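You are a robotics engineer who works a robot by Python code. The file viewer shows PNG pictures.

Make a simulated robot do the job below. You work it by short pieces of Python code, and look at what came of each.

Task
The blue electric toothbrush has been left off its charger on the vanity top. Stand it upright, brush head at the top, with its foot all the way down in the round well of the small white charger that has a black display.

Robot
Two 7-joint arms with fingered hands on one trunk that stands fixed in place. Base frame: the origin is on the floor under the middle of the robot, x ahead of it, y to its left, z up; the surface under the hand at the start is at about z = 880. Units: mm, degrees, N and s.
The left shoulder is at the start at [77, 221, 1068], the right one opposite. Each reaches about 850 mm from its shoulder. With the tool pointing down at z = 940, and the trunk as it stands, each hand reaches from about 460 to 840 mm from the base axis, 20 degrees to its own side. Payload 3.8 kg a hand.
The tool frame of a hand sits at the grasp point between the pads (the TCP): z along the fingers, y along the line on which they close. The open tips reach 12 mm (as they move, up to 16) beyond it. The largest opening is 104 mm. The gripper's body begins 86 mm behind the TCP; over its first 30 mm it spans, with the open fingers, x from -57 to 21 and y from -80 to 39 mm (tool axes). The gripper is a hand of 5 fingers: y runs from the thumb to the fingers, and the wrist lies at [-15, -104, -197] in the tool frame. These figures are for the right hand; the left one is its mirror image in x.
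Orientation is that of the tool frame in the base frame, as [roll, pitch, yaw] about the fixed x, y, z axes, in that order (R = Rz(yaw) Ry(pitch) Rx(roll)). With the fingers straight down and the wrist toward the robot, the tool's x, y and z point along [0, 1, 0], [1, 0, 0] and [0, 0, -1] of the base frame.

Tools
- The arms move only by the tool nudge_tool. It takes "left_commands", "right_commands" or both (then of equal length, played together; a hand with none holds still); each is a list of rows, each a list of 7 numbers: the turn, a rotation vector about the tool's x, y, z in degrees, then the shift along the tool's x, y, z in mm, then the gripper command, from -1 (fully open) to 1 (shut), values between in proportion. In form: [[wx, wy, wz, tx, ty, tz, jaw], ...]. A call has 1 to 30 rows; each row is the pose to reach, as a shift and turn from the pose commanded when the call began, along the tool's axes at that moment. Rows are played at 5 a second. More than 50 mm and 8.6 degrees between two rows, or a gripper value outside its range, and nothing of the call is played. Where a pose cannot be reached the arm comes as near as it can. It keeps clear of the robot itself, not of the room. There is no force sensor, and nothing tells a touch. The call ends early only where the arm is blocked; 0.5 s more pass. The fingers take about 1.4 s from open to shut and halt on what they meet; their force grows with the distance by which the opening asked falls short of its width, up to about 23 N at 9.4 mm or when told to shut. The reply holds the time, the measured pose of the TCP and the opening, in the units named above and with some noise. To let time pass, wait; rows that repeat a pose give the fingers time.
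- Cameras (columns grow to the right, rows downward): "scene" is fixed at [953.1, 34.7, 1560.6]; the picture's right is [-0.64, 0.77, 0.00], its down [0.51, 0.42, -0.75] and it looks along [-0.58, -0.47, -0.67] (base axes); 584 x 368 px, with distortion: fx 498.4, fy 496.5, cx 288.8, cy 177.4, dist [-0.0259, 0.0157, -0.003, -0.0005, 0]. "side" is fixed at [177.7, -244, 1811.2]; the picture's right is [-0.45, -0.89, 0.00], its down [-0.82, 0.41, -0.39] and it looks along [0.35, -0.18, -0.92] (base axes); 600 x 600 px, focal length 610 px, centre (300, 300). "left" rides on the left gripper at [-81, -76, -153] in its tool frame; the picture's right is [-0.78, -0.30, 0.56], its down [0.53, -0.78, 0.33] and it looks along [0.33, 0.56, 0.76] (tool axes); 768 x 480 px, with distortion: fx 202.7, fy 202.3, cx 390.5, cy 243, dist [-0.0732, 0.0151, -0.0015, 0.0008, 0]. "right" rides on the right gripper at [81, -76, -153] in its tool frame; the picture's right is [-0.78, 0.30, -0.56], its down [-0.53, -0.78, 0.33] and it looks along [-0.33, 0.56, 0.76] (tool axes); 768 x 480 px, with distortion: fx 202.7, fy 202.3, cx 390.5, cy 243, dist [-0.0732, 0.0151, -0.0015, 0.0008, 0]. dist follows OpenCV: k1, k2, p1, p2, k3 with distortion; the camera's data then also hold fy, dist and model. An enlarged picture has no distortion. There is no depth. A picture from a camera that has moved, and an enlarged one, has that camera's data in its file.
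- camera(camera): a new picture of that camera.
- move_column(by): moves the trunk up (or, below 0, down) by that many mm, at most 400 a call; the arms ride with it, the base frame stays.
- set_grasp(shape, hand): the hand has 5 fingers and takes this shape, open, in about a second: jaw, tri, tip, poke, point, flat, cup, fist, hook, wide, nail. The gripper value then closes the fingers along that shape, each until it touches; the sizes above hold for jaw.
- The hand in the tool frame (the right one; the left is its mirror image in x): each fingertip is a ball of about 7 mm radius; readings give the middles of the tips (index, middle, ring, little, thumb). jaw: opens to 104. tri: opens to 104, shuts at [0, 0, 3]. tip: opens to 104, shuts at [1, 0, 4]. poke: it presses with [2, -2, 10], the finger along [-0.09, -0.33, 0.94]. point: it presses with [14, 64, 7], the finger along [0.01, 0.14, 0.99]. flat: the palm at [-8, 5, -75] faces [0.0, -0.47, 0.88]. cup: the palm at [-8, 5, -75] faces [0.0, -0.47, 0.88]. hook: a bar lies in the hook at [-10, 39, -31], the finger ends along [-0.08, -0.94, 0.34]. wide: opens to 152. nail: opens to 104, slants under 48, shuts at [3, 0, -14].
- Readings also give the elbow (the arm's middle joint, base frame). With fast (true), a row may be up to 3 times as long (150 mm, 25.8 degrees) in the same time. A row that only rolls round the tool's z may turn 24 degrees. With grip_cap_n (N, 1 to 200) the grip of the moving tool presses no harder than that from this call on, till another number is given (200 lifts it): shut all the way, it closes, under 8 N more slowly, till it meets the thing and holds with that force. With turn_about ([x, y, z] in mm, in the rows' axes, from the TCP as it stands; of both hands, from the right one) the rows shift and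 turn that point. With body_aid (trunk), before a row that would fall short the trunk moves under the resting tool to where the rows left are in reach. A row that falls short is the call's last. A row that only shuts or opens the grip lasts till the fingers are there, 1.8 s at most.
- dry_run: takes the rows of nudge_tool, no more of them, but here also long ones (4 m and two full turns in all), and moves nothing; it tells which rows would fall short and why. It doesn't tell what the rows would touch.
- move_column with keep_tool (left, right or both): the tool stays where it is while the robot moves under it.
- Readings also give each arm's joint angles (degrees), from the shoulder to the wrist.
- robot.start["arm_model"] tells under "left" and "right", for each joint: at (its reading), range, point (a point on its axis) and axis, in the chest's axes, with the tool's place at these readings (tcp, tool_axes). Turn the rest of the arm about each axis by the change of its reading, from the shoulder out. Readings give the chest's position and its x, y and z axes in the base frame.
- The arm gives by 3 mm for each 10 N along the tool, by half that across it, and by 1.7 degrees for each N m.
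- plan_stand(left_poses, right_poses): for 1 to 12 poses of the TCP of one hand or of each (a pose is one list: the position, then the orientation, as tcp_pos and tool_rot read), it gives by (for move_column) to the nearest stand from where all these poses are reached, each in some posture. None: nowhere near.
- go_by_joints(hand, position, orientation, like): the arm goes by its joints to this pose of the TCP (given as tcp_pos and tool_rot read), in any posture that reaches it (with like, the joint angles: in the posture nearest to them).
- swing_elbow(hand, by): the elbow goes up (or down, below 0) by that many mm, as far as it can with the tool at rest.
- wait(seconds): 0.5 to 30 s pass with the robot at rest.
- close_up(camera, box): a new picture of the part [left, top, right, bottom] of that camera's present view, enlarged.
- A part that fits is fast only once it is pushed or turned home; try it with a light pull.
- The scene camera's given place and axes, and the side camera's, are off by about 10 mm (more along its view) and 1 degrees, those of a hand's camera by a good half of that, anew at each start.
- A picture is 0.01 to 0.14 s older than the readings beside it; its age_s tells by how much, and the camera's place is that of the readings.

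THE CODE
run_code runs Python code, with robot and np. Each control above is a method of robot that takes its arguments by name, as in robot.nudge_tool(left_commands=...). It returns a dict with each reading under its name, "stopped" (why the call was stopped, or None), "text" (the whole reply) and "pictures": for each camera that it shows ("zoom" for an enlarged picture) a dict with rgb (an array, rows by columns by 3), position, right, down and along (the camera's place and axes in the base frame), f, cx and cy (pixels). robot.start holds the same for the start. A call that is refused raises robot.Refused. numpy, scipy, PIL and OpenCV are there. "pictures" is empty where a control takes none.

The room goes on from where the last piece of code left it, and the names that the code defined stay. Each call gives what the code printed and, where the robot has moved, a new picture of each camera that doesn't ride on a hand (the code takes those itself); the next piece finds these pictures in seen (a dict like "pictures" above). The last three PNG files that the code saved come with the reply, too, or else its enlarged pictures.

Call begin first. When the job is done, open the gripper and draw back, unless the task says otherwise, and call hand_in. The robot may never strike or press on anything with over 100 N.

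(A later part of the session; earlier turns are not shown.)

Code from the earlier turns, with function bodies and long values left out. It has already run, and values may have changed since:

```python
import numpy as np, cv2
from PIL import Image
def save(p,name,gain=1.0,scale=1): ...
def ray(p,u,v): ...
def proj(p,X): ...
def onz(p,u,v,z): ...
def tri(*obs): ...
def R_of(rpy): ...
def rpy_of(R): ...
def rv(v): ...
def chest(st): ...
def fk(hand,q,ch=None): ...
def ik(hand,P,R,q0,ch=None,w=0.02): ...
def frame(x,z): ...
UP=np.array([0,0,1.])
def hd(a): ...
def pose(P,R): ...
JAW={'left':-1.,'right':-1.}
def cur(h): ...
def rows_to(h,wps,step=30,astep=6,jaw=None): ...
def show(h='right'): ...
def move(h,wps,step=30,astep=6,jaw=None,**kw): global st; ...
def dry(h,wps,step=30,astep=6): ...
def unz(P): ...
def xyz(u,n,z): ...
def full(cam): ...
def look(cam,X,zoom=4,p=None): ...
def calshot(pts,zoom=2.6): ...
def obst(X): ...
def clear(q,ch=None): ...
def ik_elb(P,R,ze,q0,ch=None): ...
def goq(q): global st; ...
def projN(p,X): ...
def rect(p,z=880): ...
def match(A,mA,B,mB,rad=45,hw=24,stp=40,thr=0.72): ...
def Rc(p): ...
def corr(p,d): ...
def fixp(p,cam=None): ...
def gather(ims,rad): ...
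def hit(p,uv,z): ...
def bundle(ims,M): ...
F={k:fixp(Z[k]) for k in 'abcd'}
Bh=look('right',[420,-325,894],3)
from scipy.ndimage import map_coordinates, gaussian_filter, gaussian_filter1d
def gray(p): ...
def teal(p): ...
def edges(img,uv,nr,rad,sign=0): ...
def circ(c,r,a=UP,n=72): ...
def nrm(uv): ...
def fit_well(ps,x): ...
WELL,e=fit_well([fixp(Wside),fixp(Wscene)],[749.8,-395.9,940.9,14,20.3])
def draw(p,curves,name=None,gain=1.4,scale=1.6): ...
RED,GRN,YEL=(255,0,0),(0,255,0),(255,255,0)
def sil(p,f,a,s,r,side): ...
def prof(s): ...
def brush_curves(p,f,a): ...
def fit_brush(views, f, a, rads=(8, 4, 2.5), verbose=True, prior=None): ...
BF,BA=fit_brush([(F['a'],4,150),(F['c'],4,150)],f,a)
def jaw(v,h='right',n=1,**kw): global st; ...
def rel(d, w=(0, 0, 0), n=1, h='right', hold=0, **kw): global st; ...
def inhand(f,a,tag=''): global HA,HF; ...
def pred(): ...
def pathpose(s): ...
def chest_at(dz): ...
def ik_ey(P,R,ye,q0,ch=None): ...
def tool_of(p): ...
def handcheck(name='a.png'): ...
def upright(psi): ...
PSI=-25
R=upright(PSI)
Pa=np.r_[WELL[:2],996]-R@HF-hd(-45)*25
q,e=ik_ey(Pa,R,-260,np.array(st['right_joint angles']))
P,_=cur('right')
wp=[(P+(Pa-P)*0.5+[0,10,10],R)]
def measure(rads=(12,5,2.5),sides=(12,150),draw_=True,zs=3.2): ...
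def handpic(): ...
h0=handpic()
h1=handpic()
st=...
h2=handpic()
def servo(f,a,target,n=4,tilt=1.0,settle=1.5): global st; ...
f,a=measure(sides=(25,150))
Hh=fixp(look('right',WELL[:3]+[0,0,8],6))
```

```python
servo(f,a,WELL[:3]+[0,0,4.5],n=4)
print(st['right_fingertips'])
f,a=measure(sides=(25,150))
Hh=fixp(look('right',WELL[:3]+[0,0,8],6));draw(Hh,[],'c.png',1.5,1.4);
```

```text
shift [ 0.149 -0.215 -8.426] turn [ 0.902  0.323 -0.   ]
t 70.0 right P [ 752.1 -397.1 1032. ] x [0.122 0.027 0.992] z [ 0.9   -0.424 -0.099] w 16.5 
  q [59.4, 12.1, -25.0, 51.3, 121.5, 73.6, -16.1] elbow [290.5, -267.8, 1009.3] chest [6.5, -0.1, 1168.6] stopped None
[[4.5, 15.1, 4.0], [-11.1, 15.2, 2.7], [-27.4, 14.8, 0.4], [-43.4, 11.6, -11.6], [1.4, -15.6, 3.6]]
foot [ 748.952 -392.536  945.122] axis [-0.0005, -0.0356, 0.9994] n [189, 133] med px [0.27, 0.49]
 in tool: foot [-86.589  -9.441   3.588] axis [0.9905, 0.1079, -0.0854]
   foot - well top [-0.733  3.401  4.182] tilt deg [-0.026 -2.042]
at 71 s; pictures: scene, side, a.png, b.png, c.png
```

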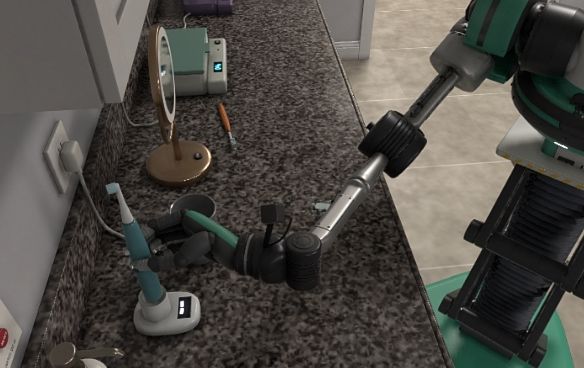

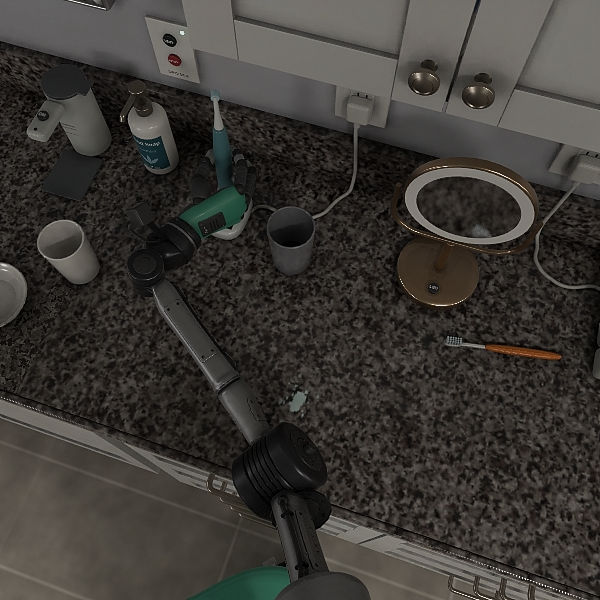

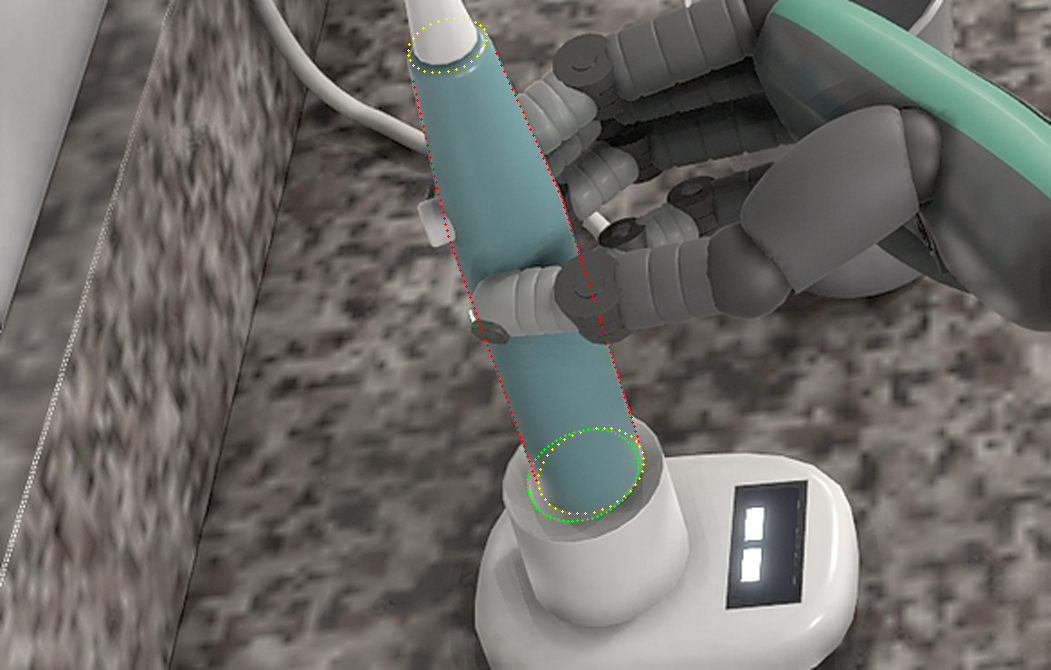

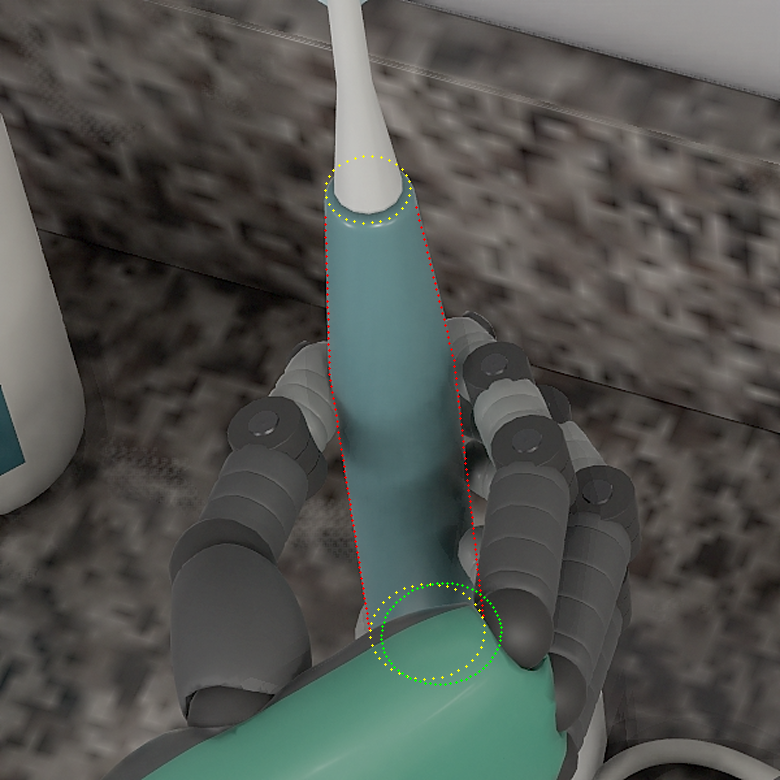

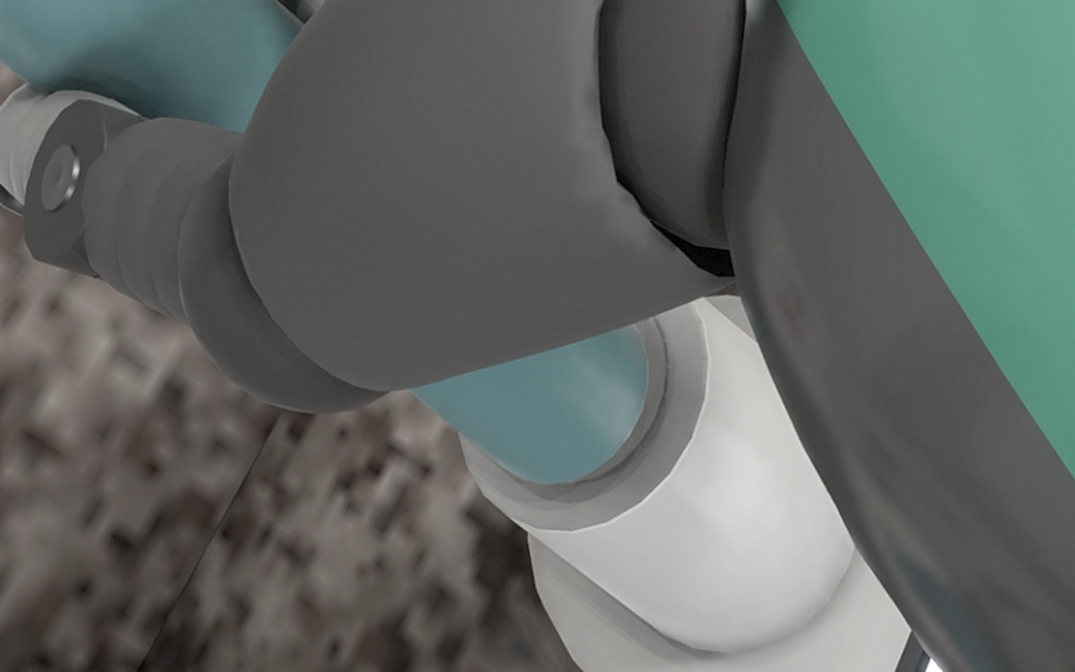

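```python
for k in range(3):
    servo(f,a,WELL[:3]+[0,0,2.5],n=3,tilt=0.7 if k==0 else 0,settle=1.2)
    print(st['right_fingertips'])
    f,a=measure(sides=(25,150),draw_=False)
    if np.linalg.norm((f-WELL[:3])[:2])<0.5: break
f,a=measure(sides=(25,150))
```

```text
shift [ 0.761 -1.229 -1.592] turn [-1.43   0.018  0.   ]
t 72.4 right P [ 752.8 -399.4 1031. ] x [0.12  0.046 0.992] z [ 0.9   -0.426 -0.089] w 16.6 
  q [59.6, 12.2, -25.6, 49.9, 120.5, 73.1, -14.9] elbow [291.4, -273.1, 1010.9] chest [6.5, -0.1, 1168.6] stopped None
[[4.5, 15.1, 4.0], [-11.3, 14.5, 4.3], [-27.4, 14.8, 0.4], [-43.4, 11.6, -11.6], [1.4, -15.6, 3.6]]
foot [ 750.259 -396.014  943.624] axis [-0.0073, -0.0193, 0.9998] n [190, 129] med px [0.25, 0.53]
 in tool: foot [-86.606  -9.925   4.129] axis [0.9897, 0.1134, -0.0875]
   foot - well top [ 0.574 -0.077  2.684] tilt deg [-0.418 -1.107]
shift [-0.574  0.077 -0.184] turn [-0.  0.  0.]
t 74.5 right P [ 752.9 -398.7 1030.4] x [0.12  0.046 0.992] z [ 0.9   -0.426 -0.089] w 16.7 
  q [59.7, 12.0, -25.6, 49.6, 120.5, 73.1, -14.7] elbow [292.4, -268.8, 1010.9] chest [6.4, -0.1, 1168.6] stopped None
[[4.5, 15.1, 4.0], [-11.3, 14.5, 4.3], [-26.8, 16.3, 0.4], [-43.4, 11.6, -11.6], [-0.3, -15.4, 2.6]]
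foot [ 750.271 -397.254  942.58 ] axis [-0.0044, 0.0008, 1.0] n [190, 133] med px [0.25, 0.47]
 in tool: foot [-87.436  -8.384   4.855] axis [0.9912, 0.0941, -0.0934]
   foot - well top [ 0.586 -1.317  1.64 ] tilt deg [-0.25   0.044]
shift [-0.586  1.317  0.86 ] turn [ 0.  0. -0.]
t 76.7 right P [ 751.4 -397.  1030.2] x [0.12  0.047 0.992] z [ 0.901 -0.425 -0.089] w 16.3 
  q [59.4, 12.1, -25.5, 50.4, 120.5, 73.3, -15.1] elbow [287.5, -268.4, 1008.0] chest [6.4, -0.0, 1168.6] stopped None
[[4.5, 15.1, 4.0], [-11.3, 14.5, 4.3], [-26.8, 16.3, 0.4], [-43.4, 11.6, -11.6], [-0.3, -15.4, 2.6]]
foot [ 749.153 -396.619  943.594] axis [-0.0046, 0.0014, 1.0] n [190, 132] med px [0.23, 0.49]
 in tool: foot [-86.331  -7.563   5.511] axis [0.9912, 0.0936, -0.0939]
   foot - well top [-0.532 -0.683  2.654] tilt deg [-0.261  0.081]
foot [ 749.119 -396.633  943.669] axis [-0.0043, 0.0017, 1.0] n [190, 132] med px [0.24, 0.49]
 in tool: foot [-86.261  -7.529   5.479] axis [0.9912, 0.0933, -0.0938]
   foot - well top [-0.567 -0.697  2.729] tilt deg [-0.248  0.095]
at 78 s; pictures: scene, side, a.png, b.png
```

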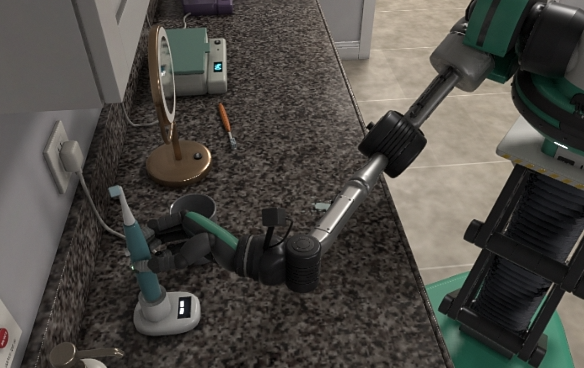

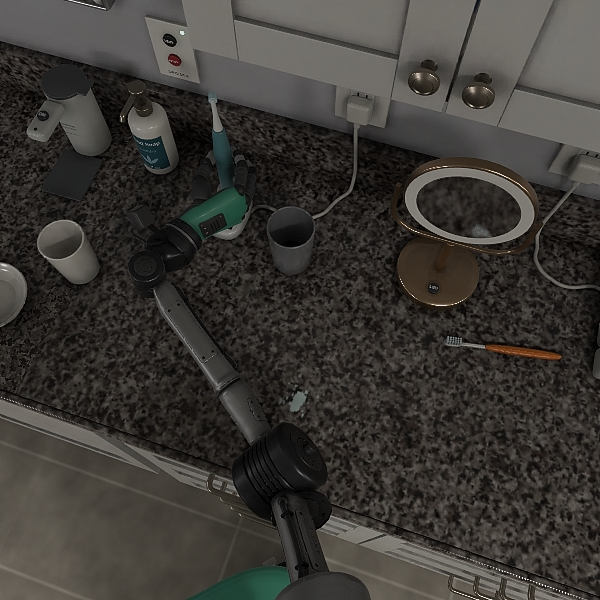

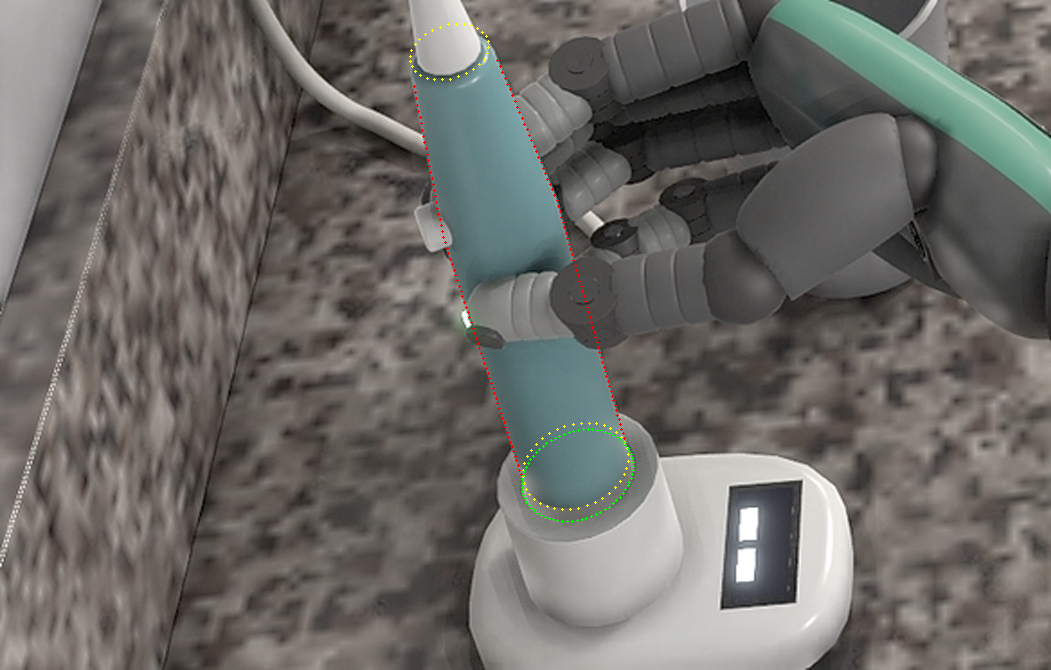

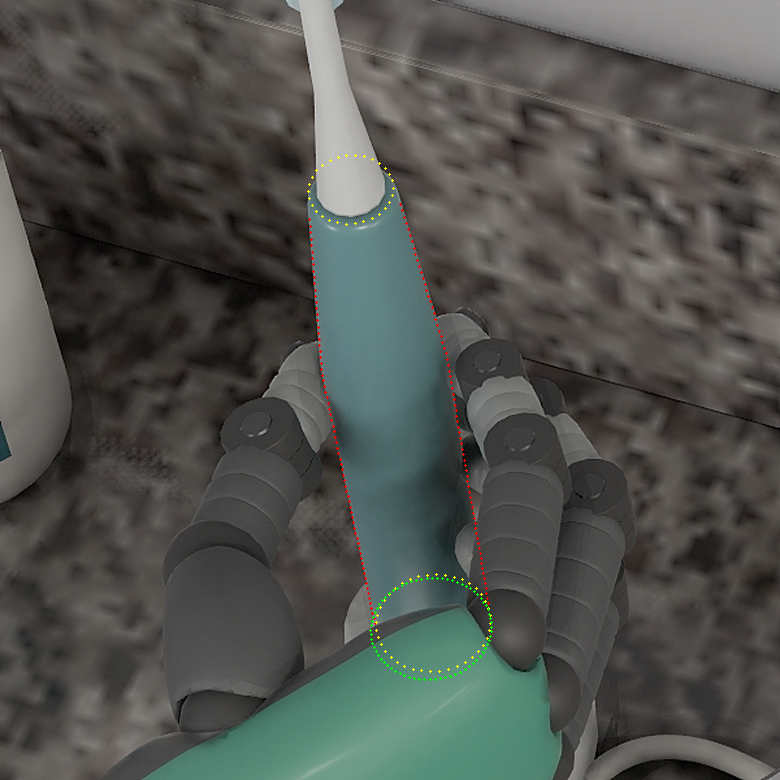

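```python
def path_rel(ds,h='right',**kw):
    global st
    P,R=cur(h);rows=[[0,0,0]+[float(x) for x in R.T@np.array(d,float)]+[JAW[h]] for d in ds]
    st=robot.nudge_tool(**{h+'_commands':rows},**kw);show(h)
e=(WELL[:3]-f)*[1,1,0]
path_rel([e,e]+[e+[0,0,-k] for k in (1,2,3,4,5,6,7)])
st=robot.wait(seconds=0.8);print(st['right_fingertips'])
def measure2(draw_=True):
    # the foot may be hidden: fit the visible part, the height from the taper and the neck
    f,a=pred();dep=max(0,WELL[2]-f[2])
    H2=fixp(look('scene',f+a*75,2.8));H3=fixp(look('side',f+a*110,5.5));V=[(H2,dep+16,150),(H3,max(30,dep+10),150)]
    f,a=fit_brush(V,f,a,rads=(12,5,2.5,2.5));inhand(f,a)
    m=f+a*(WELL[2]-f[2])/a[2]
    print('   foot - well top',f-WELL[:3],'axis at rim',(m-WELL[:3])[:2],'tilt deg',np.degrees(a[:2]))
    if draw_:
        for v,nm,sc in zip(V,'ab',(1.8,1.3)): draw(v[0],brush_curves(v[0],f,a)+[(circ(WELL[:3],WELL[4]),GRN)],nm+'.png',1.5,sc)
    return f,a
f,a=measure2()
Hs=fixp(look('scene',[745,-394,935],6));draw(Hs,[(circ(WELL[:3],WELL[4]),GRN)],'c.png',1.3,1.8);
```

```text
t 80.0 right P [ 751.5 -397.9 1022.2] x [0.119 0.045 0.992] z [ 0.901 -0.425 -0.089] w 16.3 
  q [59.3, 11.8, -25.6, 49.3, 120.0, 73.1, -14.0] elbow [291.7, -268.1, 1008.6] chest [6.4, -0.2, 1168.6] stopped None
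[[4.5, 15.1, 4.0], [-11.3, 14.5, 4.3], [-26.8, 16.3, 0.4], [-43.4, 11.6, -11.6], [-0.3, -15.4, 2.6]]
foot [ 749.161 -395.598  895.183] axis [0.0061, -0.0028, 1.0] n [87, 64] med px [0.27, 0.16]
 in tool: foot [-126.403  -12.215    8.216] axis [0.9925, 0.0908, -0.0822]
   foot - well top [ -0.524   0.338 -45.758] axis at rim [-0.245  0.211] tilt deg [ 0.35  -0.159]
at 81 s; pictures: scene, side, a.png, b.png, c.png
```

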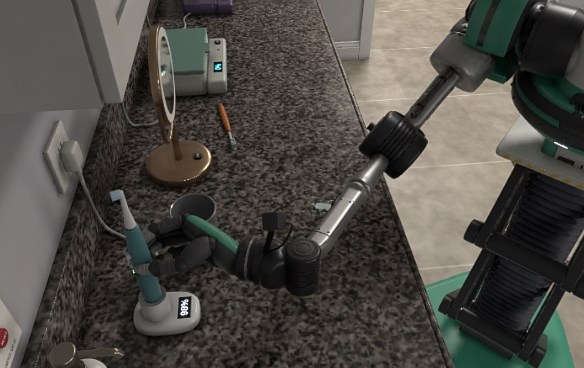

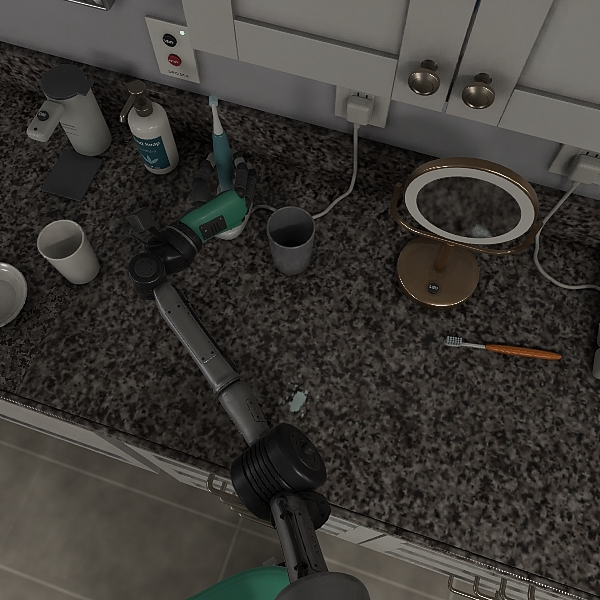

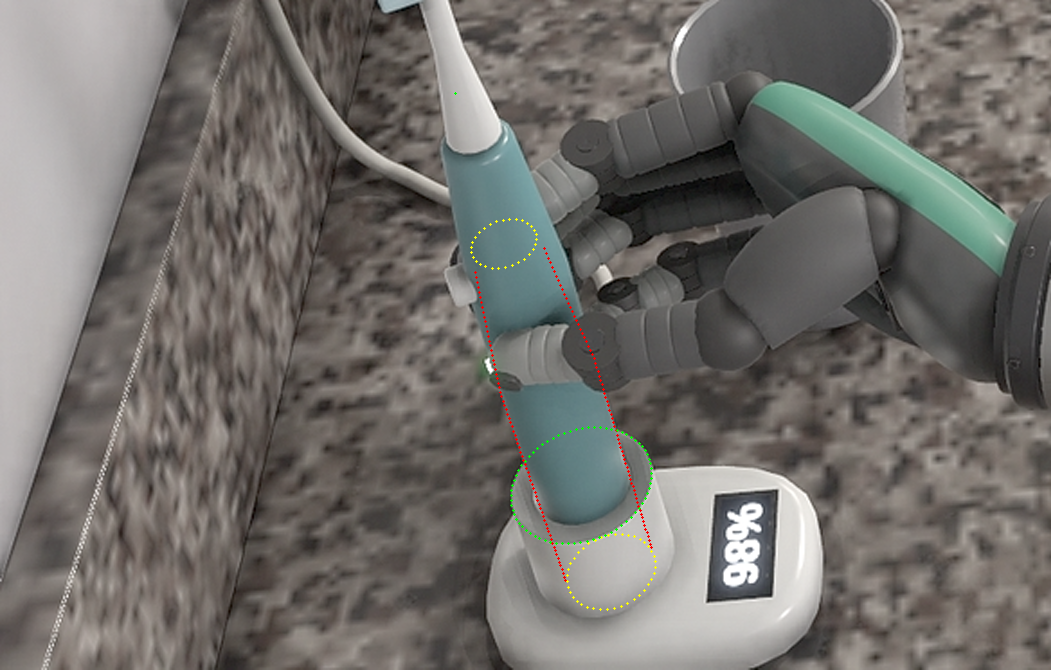

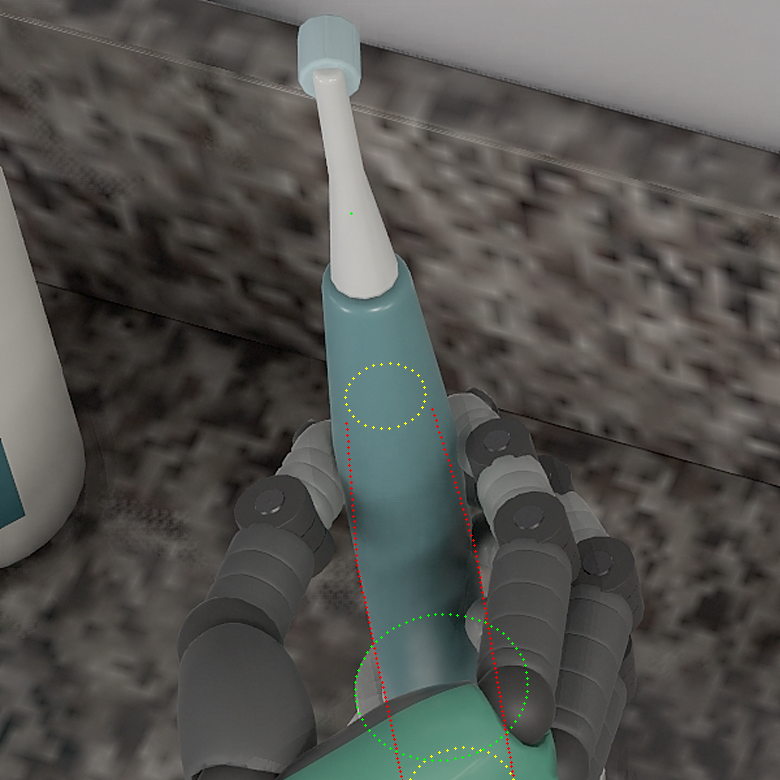

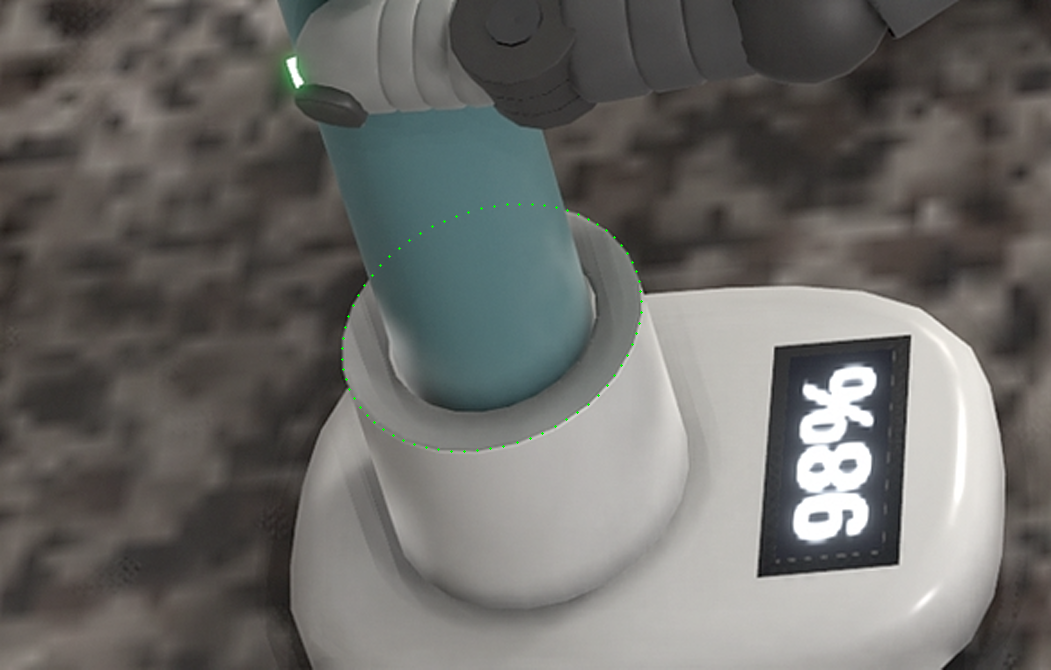

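```python
HF=np.array([-86.3,-7.5,5.5]);HA=np.array([0.9912,0.0933,-0.0938])
def neck_s(p,f,a,rn=7.3):
    # place along the axis at which the white neck meets the teal body, on the side facing the camera
    w=p['position']-(f+a*153);w-=a*(w@a);w/=np.linalg.norm(w);m=np.cross(a,w);out=[]
    g=gaussian_filter(p['rgb'][...,0].astype(float),0.6)
    for t in np.radians([-40,-20,0,20,40]):
        s=np.arange(140,170,0.05);uv=projN(p,f+np.outer(s,a)+rn*(w*np.cos(t)+m*np.sin(t)))[0]-0.5
        v=map_coordinates(g,[uv[:,1],uv[:,0]],order=1);out.append(s[gaussian_filter1d(v,6,order=1).argmax()])
    return np.round(out,1)
print('lying',[neck_s(p,BF,BA) for p in (F['a'],fixp(Bh))])
def measure3(draw_=True):
    f0,a=pred();f=f0.copy();dep=max(0,WELL[2]-f[2])
    H2=fixp(look('scene',f+a*90,2.6));H3=fixp(look('side',f+a*125,5.5));V=[(H2,dep+16,148),(H3,max(30,dep+10),148)]
    for it in range(2):
        for rad in (10,4,2.5):
            f1,a=fit_brush(V,f,a,rads=(rad,),verbose=False);f=f1+a*((f-f1)@a)
        n2,n3=neck_s(H2,f,a),neck_s(H3,f,a)
        f=f+a*((np.median(n2)+np.median(n3))/2-SN)
    print('neck',n2,n3);inhand(f,a)
    m=f+a*(WELL[2]-f[2])/a[2]
    print('   foot',f,'foot - well top',f-WELL[:3],'axis at rim',(m-WELL[:3])[:2],'tilt deg',np.degrees(a[:2]))
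    if draw_:
        for v,nm,sc in zip(V,'ab',(1.8,1.3)): draw(v[0],brush_curves(v[0],f,a)+[(circ(WELL[:3],WELL[4]),GRN)],nm+'.png',1.5,sc)
    return f,a
SN=float(np.median(np.r_[neck_s(F['a'],BF,BA),neck_s(fixp(Bh),BF,BA)]));print(SN)
f,a=measure3()
```

```text
lying [array([155.9, 155.7, 155.7, 155.7, 155.9]), array([156. , 156. , 156. , 155.9, 156.2])]
155.9
neck [155.5 155.5 155.6 155.7 155.8] [156.4 156.3 156.1 156.1 156.1]
 in tool: foot [-84.977  -8.47    5.175] axis [0.991, 0.0953, -0.094]
   foot [ 749.786 -395.841  936.883] foot - well top [ 0.101  0.096 -4.057] axis at rim [0.074 0.088] tilt deg [-0.378 -0.112]
at 81 s; pictures: a.png, b.png
```

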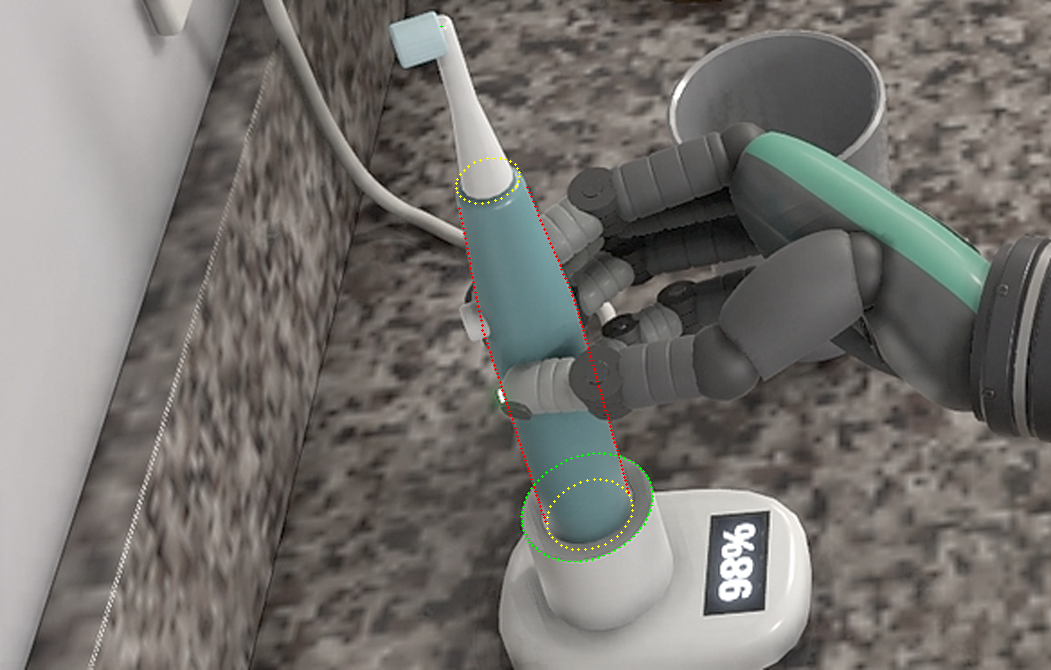

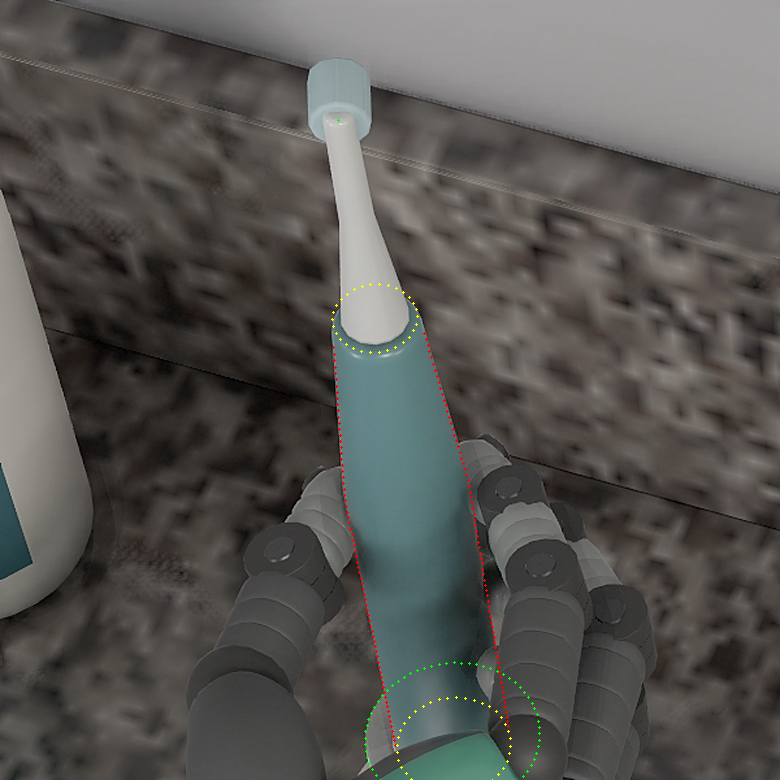

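```python
for k in range(2):
    g=f+a*(88/a[2]);e=(WELL[:3]-g)*[1,1,0]*0.7
    z0=f[2]
    path_rel([e*min(1,i/3)+[0,0,-11*i/7] for i in range(1,8)])
    st=robot.wait(seconds=0.6)
    f,a=measure3(draw_=True)
    if abs(z0-f[2]-11)>3 or np.degrees(np.linalg.norm(a[:2]))>1.8: print('check');break
Hs=fixp(look('scene',[745,-394,935],6));draw(Hs,[(circ(WELL[:3],WELL[4]),GRN)],'c.png',1.3,1.8);
```

```text
t 82.7 right P [ 752.6 -396.7 1012.8] x [0.12  0.047 0.992] z [ 0.901 -0.425 -0.089] w 16.3 
  q [59.2, 11.4, -25.8, 47.3, 119.2, 72.5, -12.1] elbow [290.3, -265.5, 1008.5] chest [6.5, -0.1, 1168.6] stopped None
neck [155.3 155.5 155.6 155.5 155.7] [156.4 156.3 156.2 156.1 156.1]
 in tool: foot [-86.86   -7.784   5.196] axis [0.9907, 0.0976, -0.0947]
   foot [ 749.997 -395.815  925.277] foot - well top [  0.312   0.122 -15.663] axis at rim [0.2   0.093] tilt deg [-0.407 -0.107]
t 84.9 right P [ 752.8 -398.2 1001.4] x [0.12  0.047 0.992] z [ 0.901 -0.425 -0.089] w 16.3 
  q [59.2, 10.9, -26.0, 45.2, 118.5, 72.0, -10.2] elbow [290.1, -262.1, 1005.4] chest [6.4, -0.1, 1168.6] stopped None
neck [155.5 155.7 155.7 155.7 155.8] [156.5 156.3 156.1 156.  156.1]
 in tool: foot [-86.448  -9.062   4.504] axis [0.9912, 0.0951, -0.0925]
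   foot [ 750.156 -395.846  914.828] foot - well top [  0.471   0.091 -26.112] axis at rim [0.367 0.078] tilt deg [-0.227 -0.03 ]
at 86 s; pictures: scene, side, a.png, b.png, c.png
```

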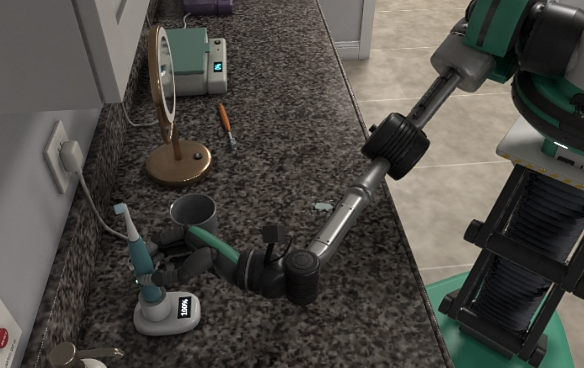

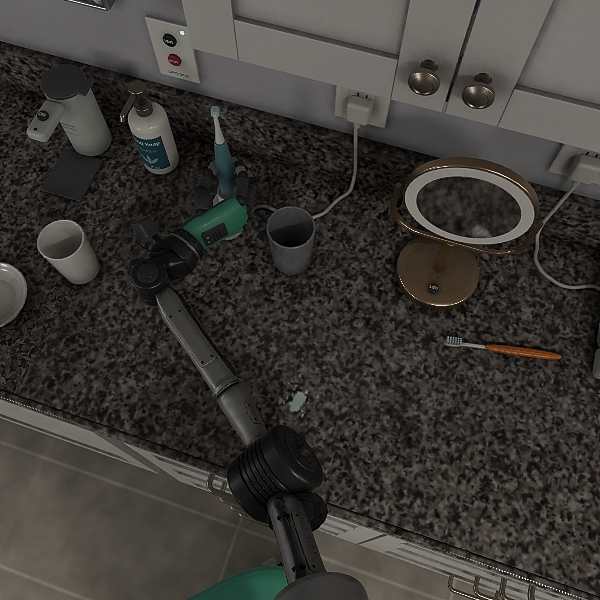

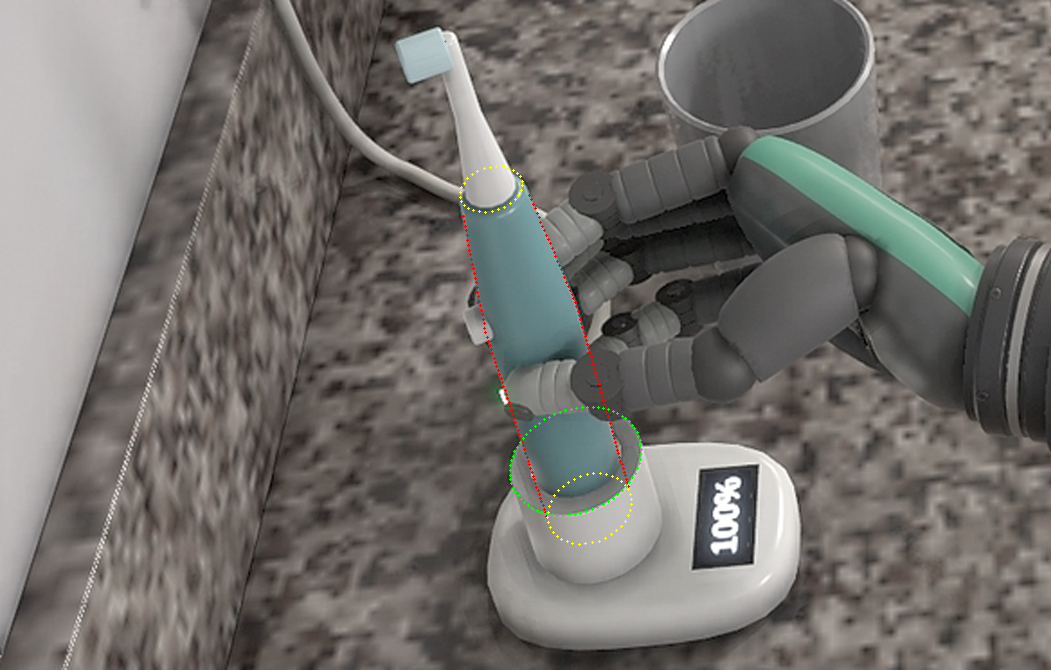

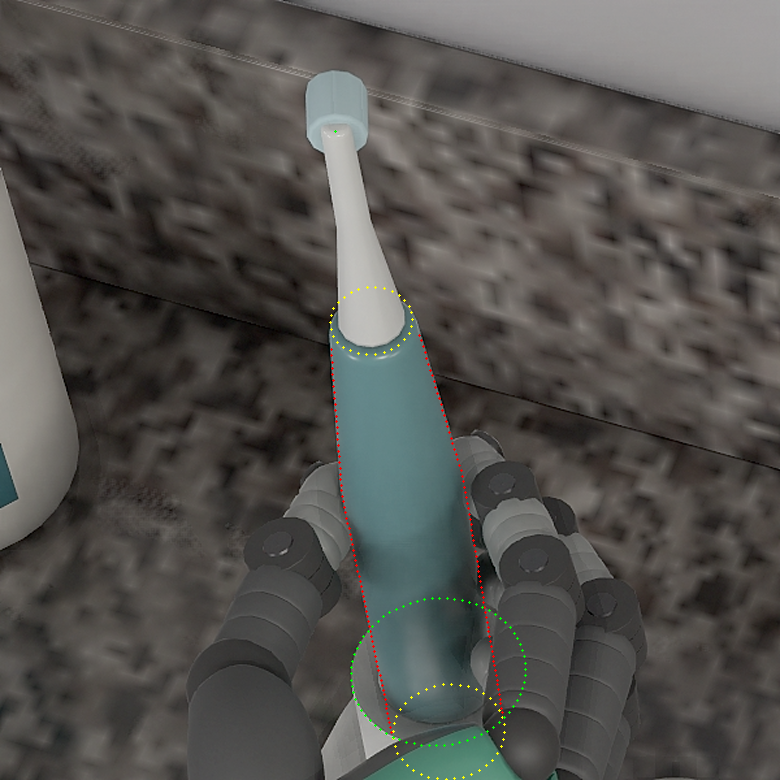

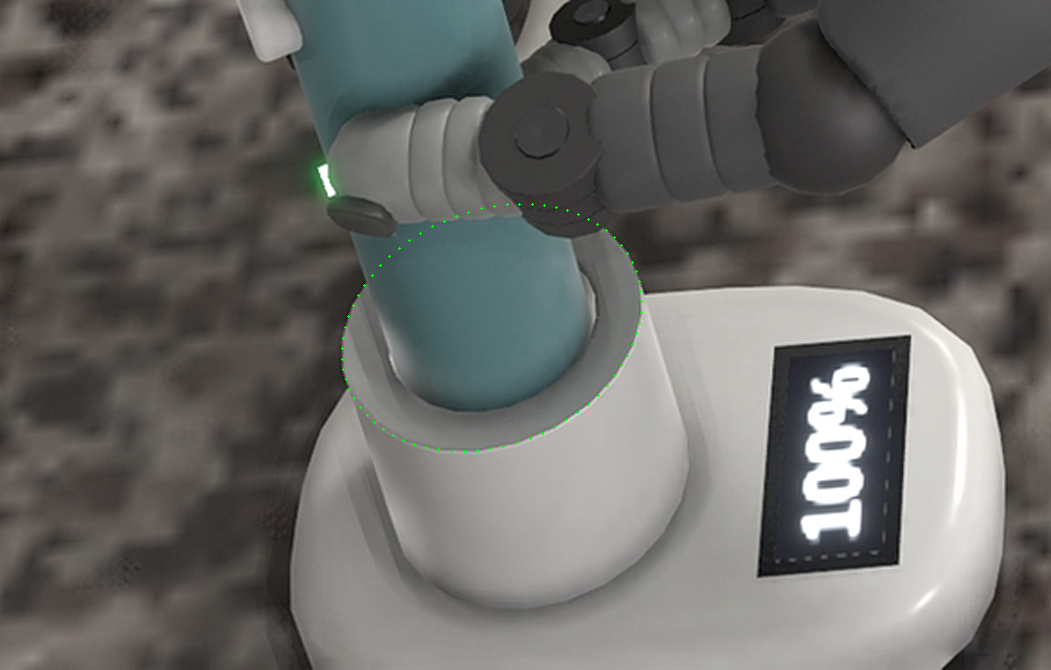

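```python
g=f+a*(88/a[2]);e=(WELL[:3]-g)*[1,1,0]*0.7
path_rel([e*min(1,i/3)+[0,0,-10*i/8] for i in range(1,9)])
st=robot.wait(seconds=0.6)
f,a=measure3(draw_=True)
P,R=cur('right');print(np.array(st['right_fingertips'])@R.T+P)
Hs=fixp(look('scene',[745,-394,935],6));draw(Hs,[(circ(WELL[:3],WELL[4]),GRN)],'c.png',1.3,1.8);
```

```text
t 87.4 right P [ 752.7 -398.1  992.7] x [0.12  0.046 0.992] z [ 0.9   -0.426 -0.089] w 16.3 
  q [59.2, 10.5, -26.1, 43.5, 117.8, 71.6, -8.5] elbow [289.7, -258.7, 1007.9] chest [6.4, -0.1, 1168.6] stopped None
neck [155.5 155.6 155.6 155.6 155.8] [156.4 156.2 156.1 156.  156.1]
 in tool: foot [-86.73   -8.924   4.862] axis [0.991, 0.0951, -0.0945]
   foot [ 750.387 -396.036  905.529] foot - well top [  0.702  -0.099 -35.411] axis at rim [ 0.498 -0.087] tilt deg [-0.331  0.02 ]
[[ 750.547 -413.142  998.31 ]
 [ 749.17  -413.462  982.559]
 [ 743.045 -414.155  967.703]
 [ 732.2   -405.583  951.874]
 [ 761.428 -385.195  990.839]]
at 88 s; pictures: scene, side, a.png, b.png, c.png
```

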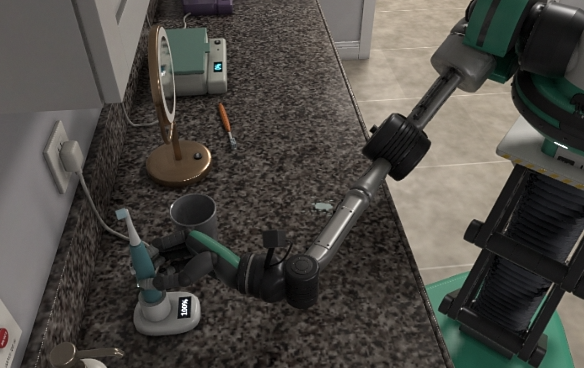

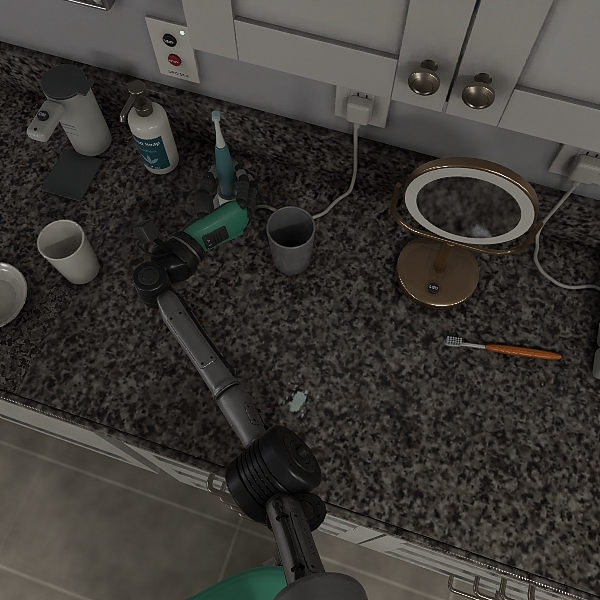

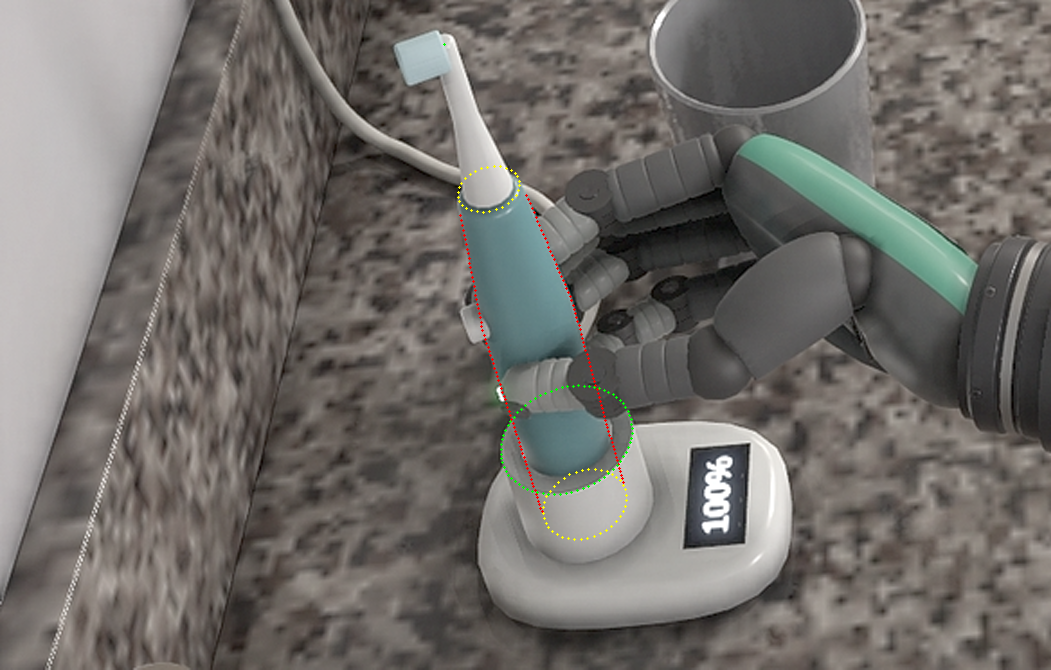

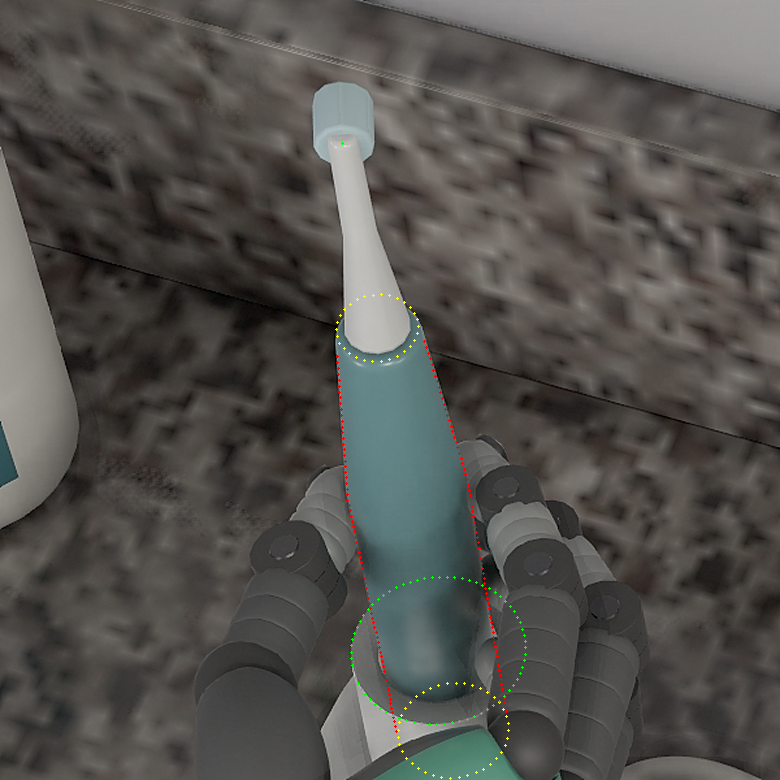

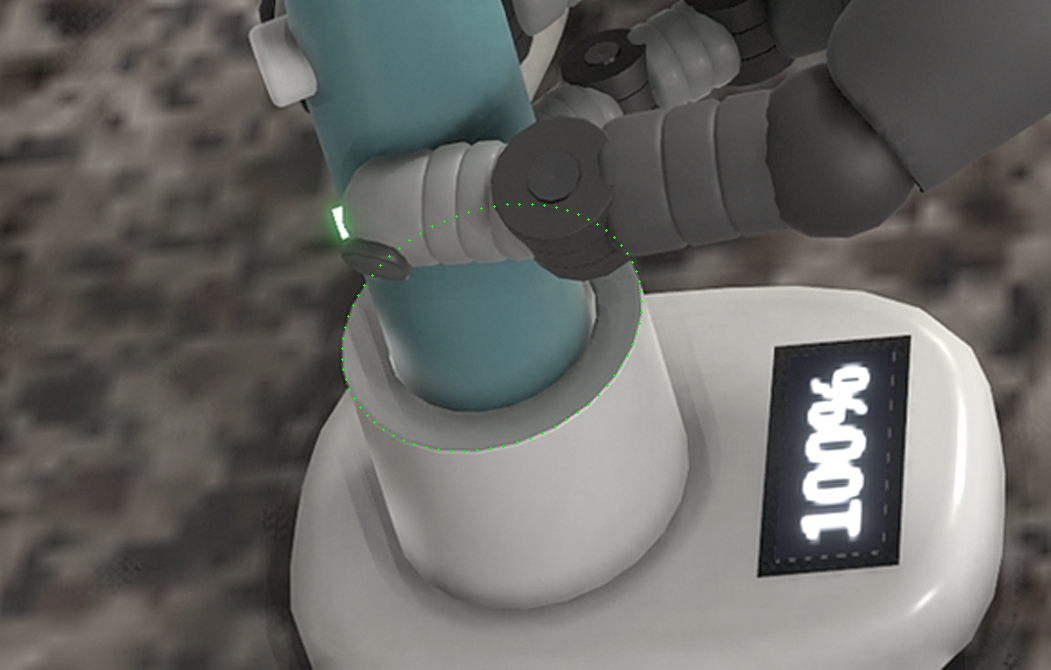

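```python
path_rel([[-0.2,0,-0.8],[-0.3,0,-1.6],[-0.3,0,-2.4]])
st=robot.wait(seconds=0.6)
f,a=measure3(draw_=False)
rows=[[0,0,0,0,0,0,float(v)] for v in (0.7,0.62,0.55,0.5,0.42,0.34,0.26,0.18,0.1)]
JAW['right']=0.1
st=robot.nudge_tool(right_commands=rows);show();print(st['right_fingertips'])
st=robot.wait(seconds=1.0)
f,a=measure3(draw_=True)
Hs=fixp(look('scene',[745,-394,935],6));draw(Hs,[(circ(WELL[:3],WELL[4]),GRN)],'c.png',1.3,1.8);
```

```text
t 88.7 right P [ 752.7 -396.6  990.4] x [0.12  0.046 0.992] z [ 0.9   -0.426 -0.089] w 16.3 
  q [59.0, 10.5, -26.1, 43.5, 117.7, 71.6, -8.3] elbow [288.4, -259.3, 1006.4] chest [6.3, -0.0, 1168.6] stopped None
neck [155.2 155.5 155.5 155.6 155.9] [156.6 156.4 156.3 156.1 156.2]
 in tool: foot [-85.857  -7.051   4.725] axis [0.9912, 0.0925, -0.0951]
   foot [ 749.588 -396.13   904.082] foot - well top [ -0.098  -0.193 -36.858] axis at rim [-0.291 -0.087] tilt deg [-0.301  0.165]
t 92.7 right P [ 752.9 -396.4  989.9] x [0.12  0.047 0.992] z [ 0.901 -0.425 -0.089] w 45.2 
  q [59.1, 10.4, -26.1, 43.2, 117.7, 71.6, -8.2] elbow [288.4, -259.3, 1006.4] chest [5.6, 0.2, 1168.9] stopped None
[[5.5, 29.4, 4.1], [-11.4, 31.2, 2.9], [-27.6, 31.0, 0.4], [-42.9, 33.1, -11.6], [-0.1, -30.7, 3.4]]
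neck [155.3 155.5 155.5 155.8 155.9] [156.4 156.4 156.2 156.2 156.1]
 in tool: foot [-85.666  -7.161   4.443] axis [0.9938, 0.0797, -0.0777]
   foot [ 749.603 -395.802  903.886] foot - well top [ -0.082   0.134 -37.054] axis at rim [0.515 0.404] tilt deg [0.923 0.416]
at 94 s; pictures: scene, side, a.png, b.png, c.png
```

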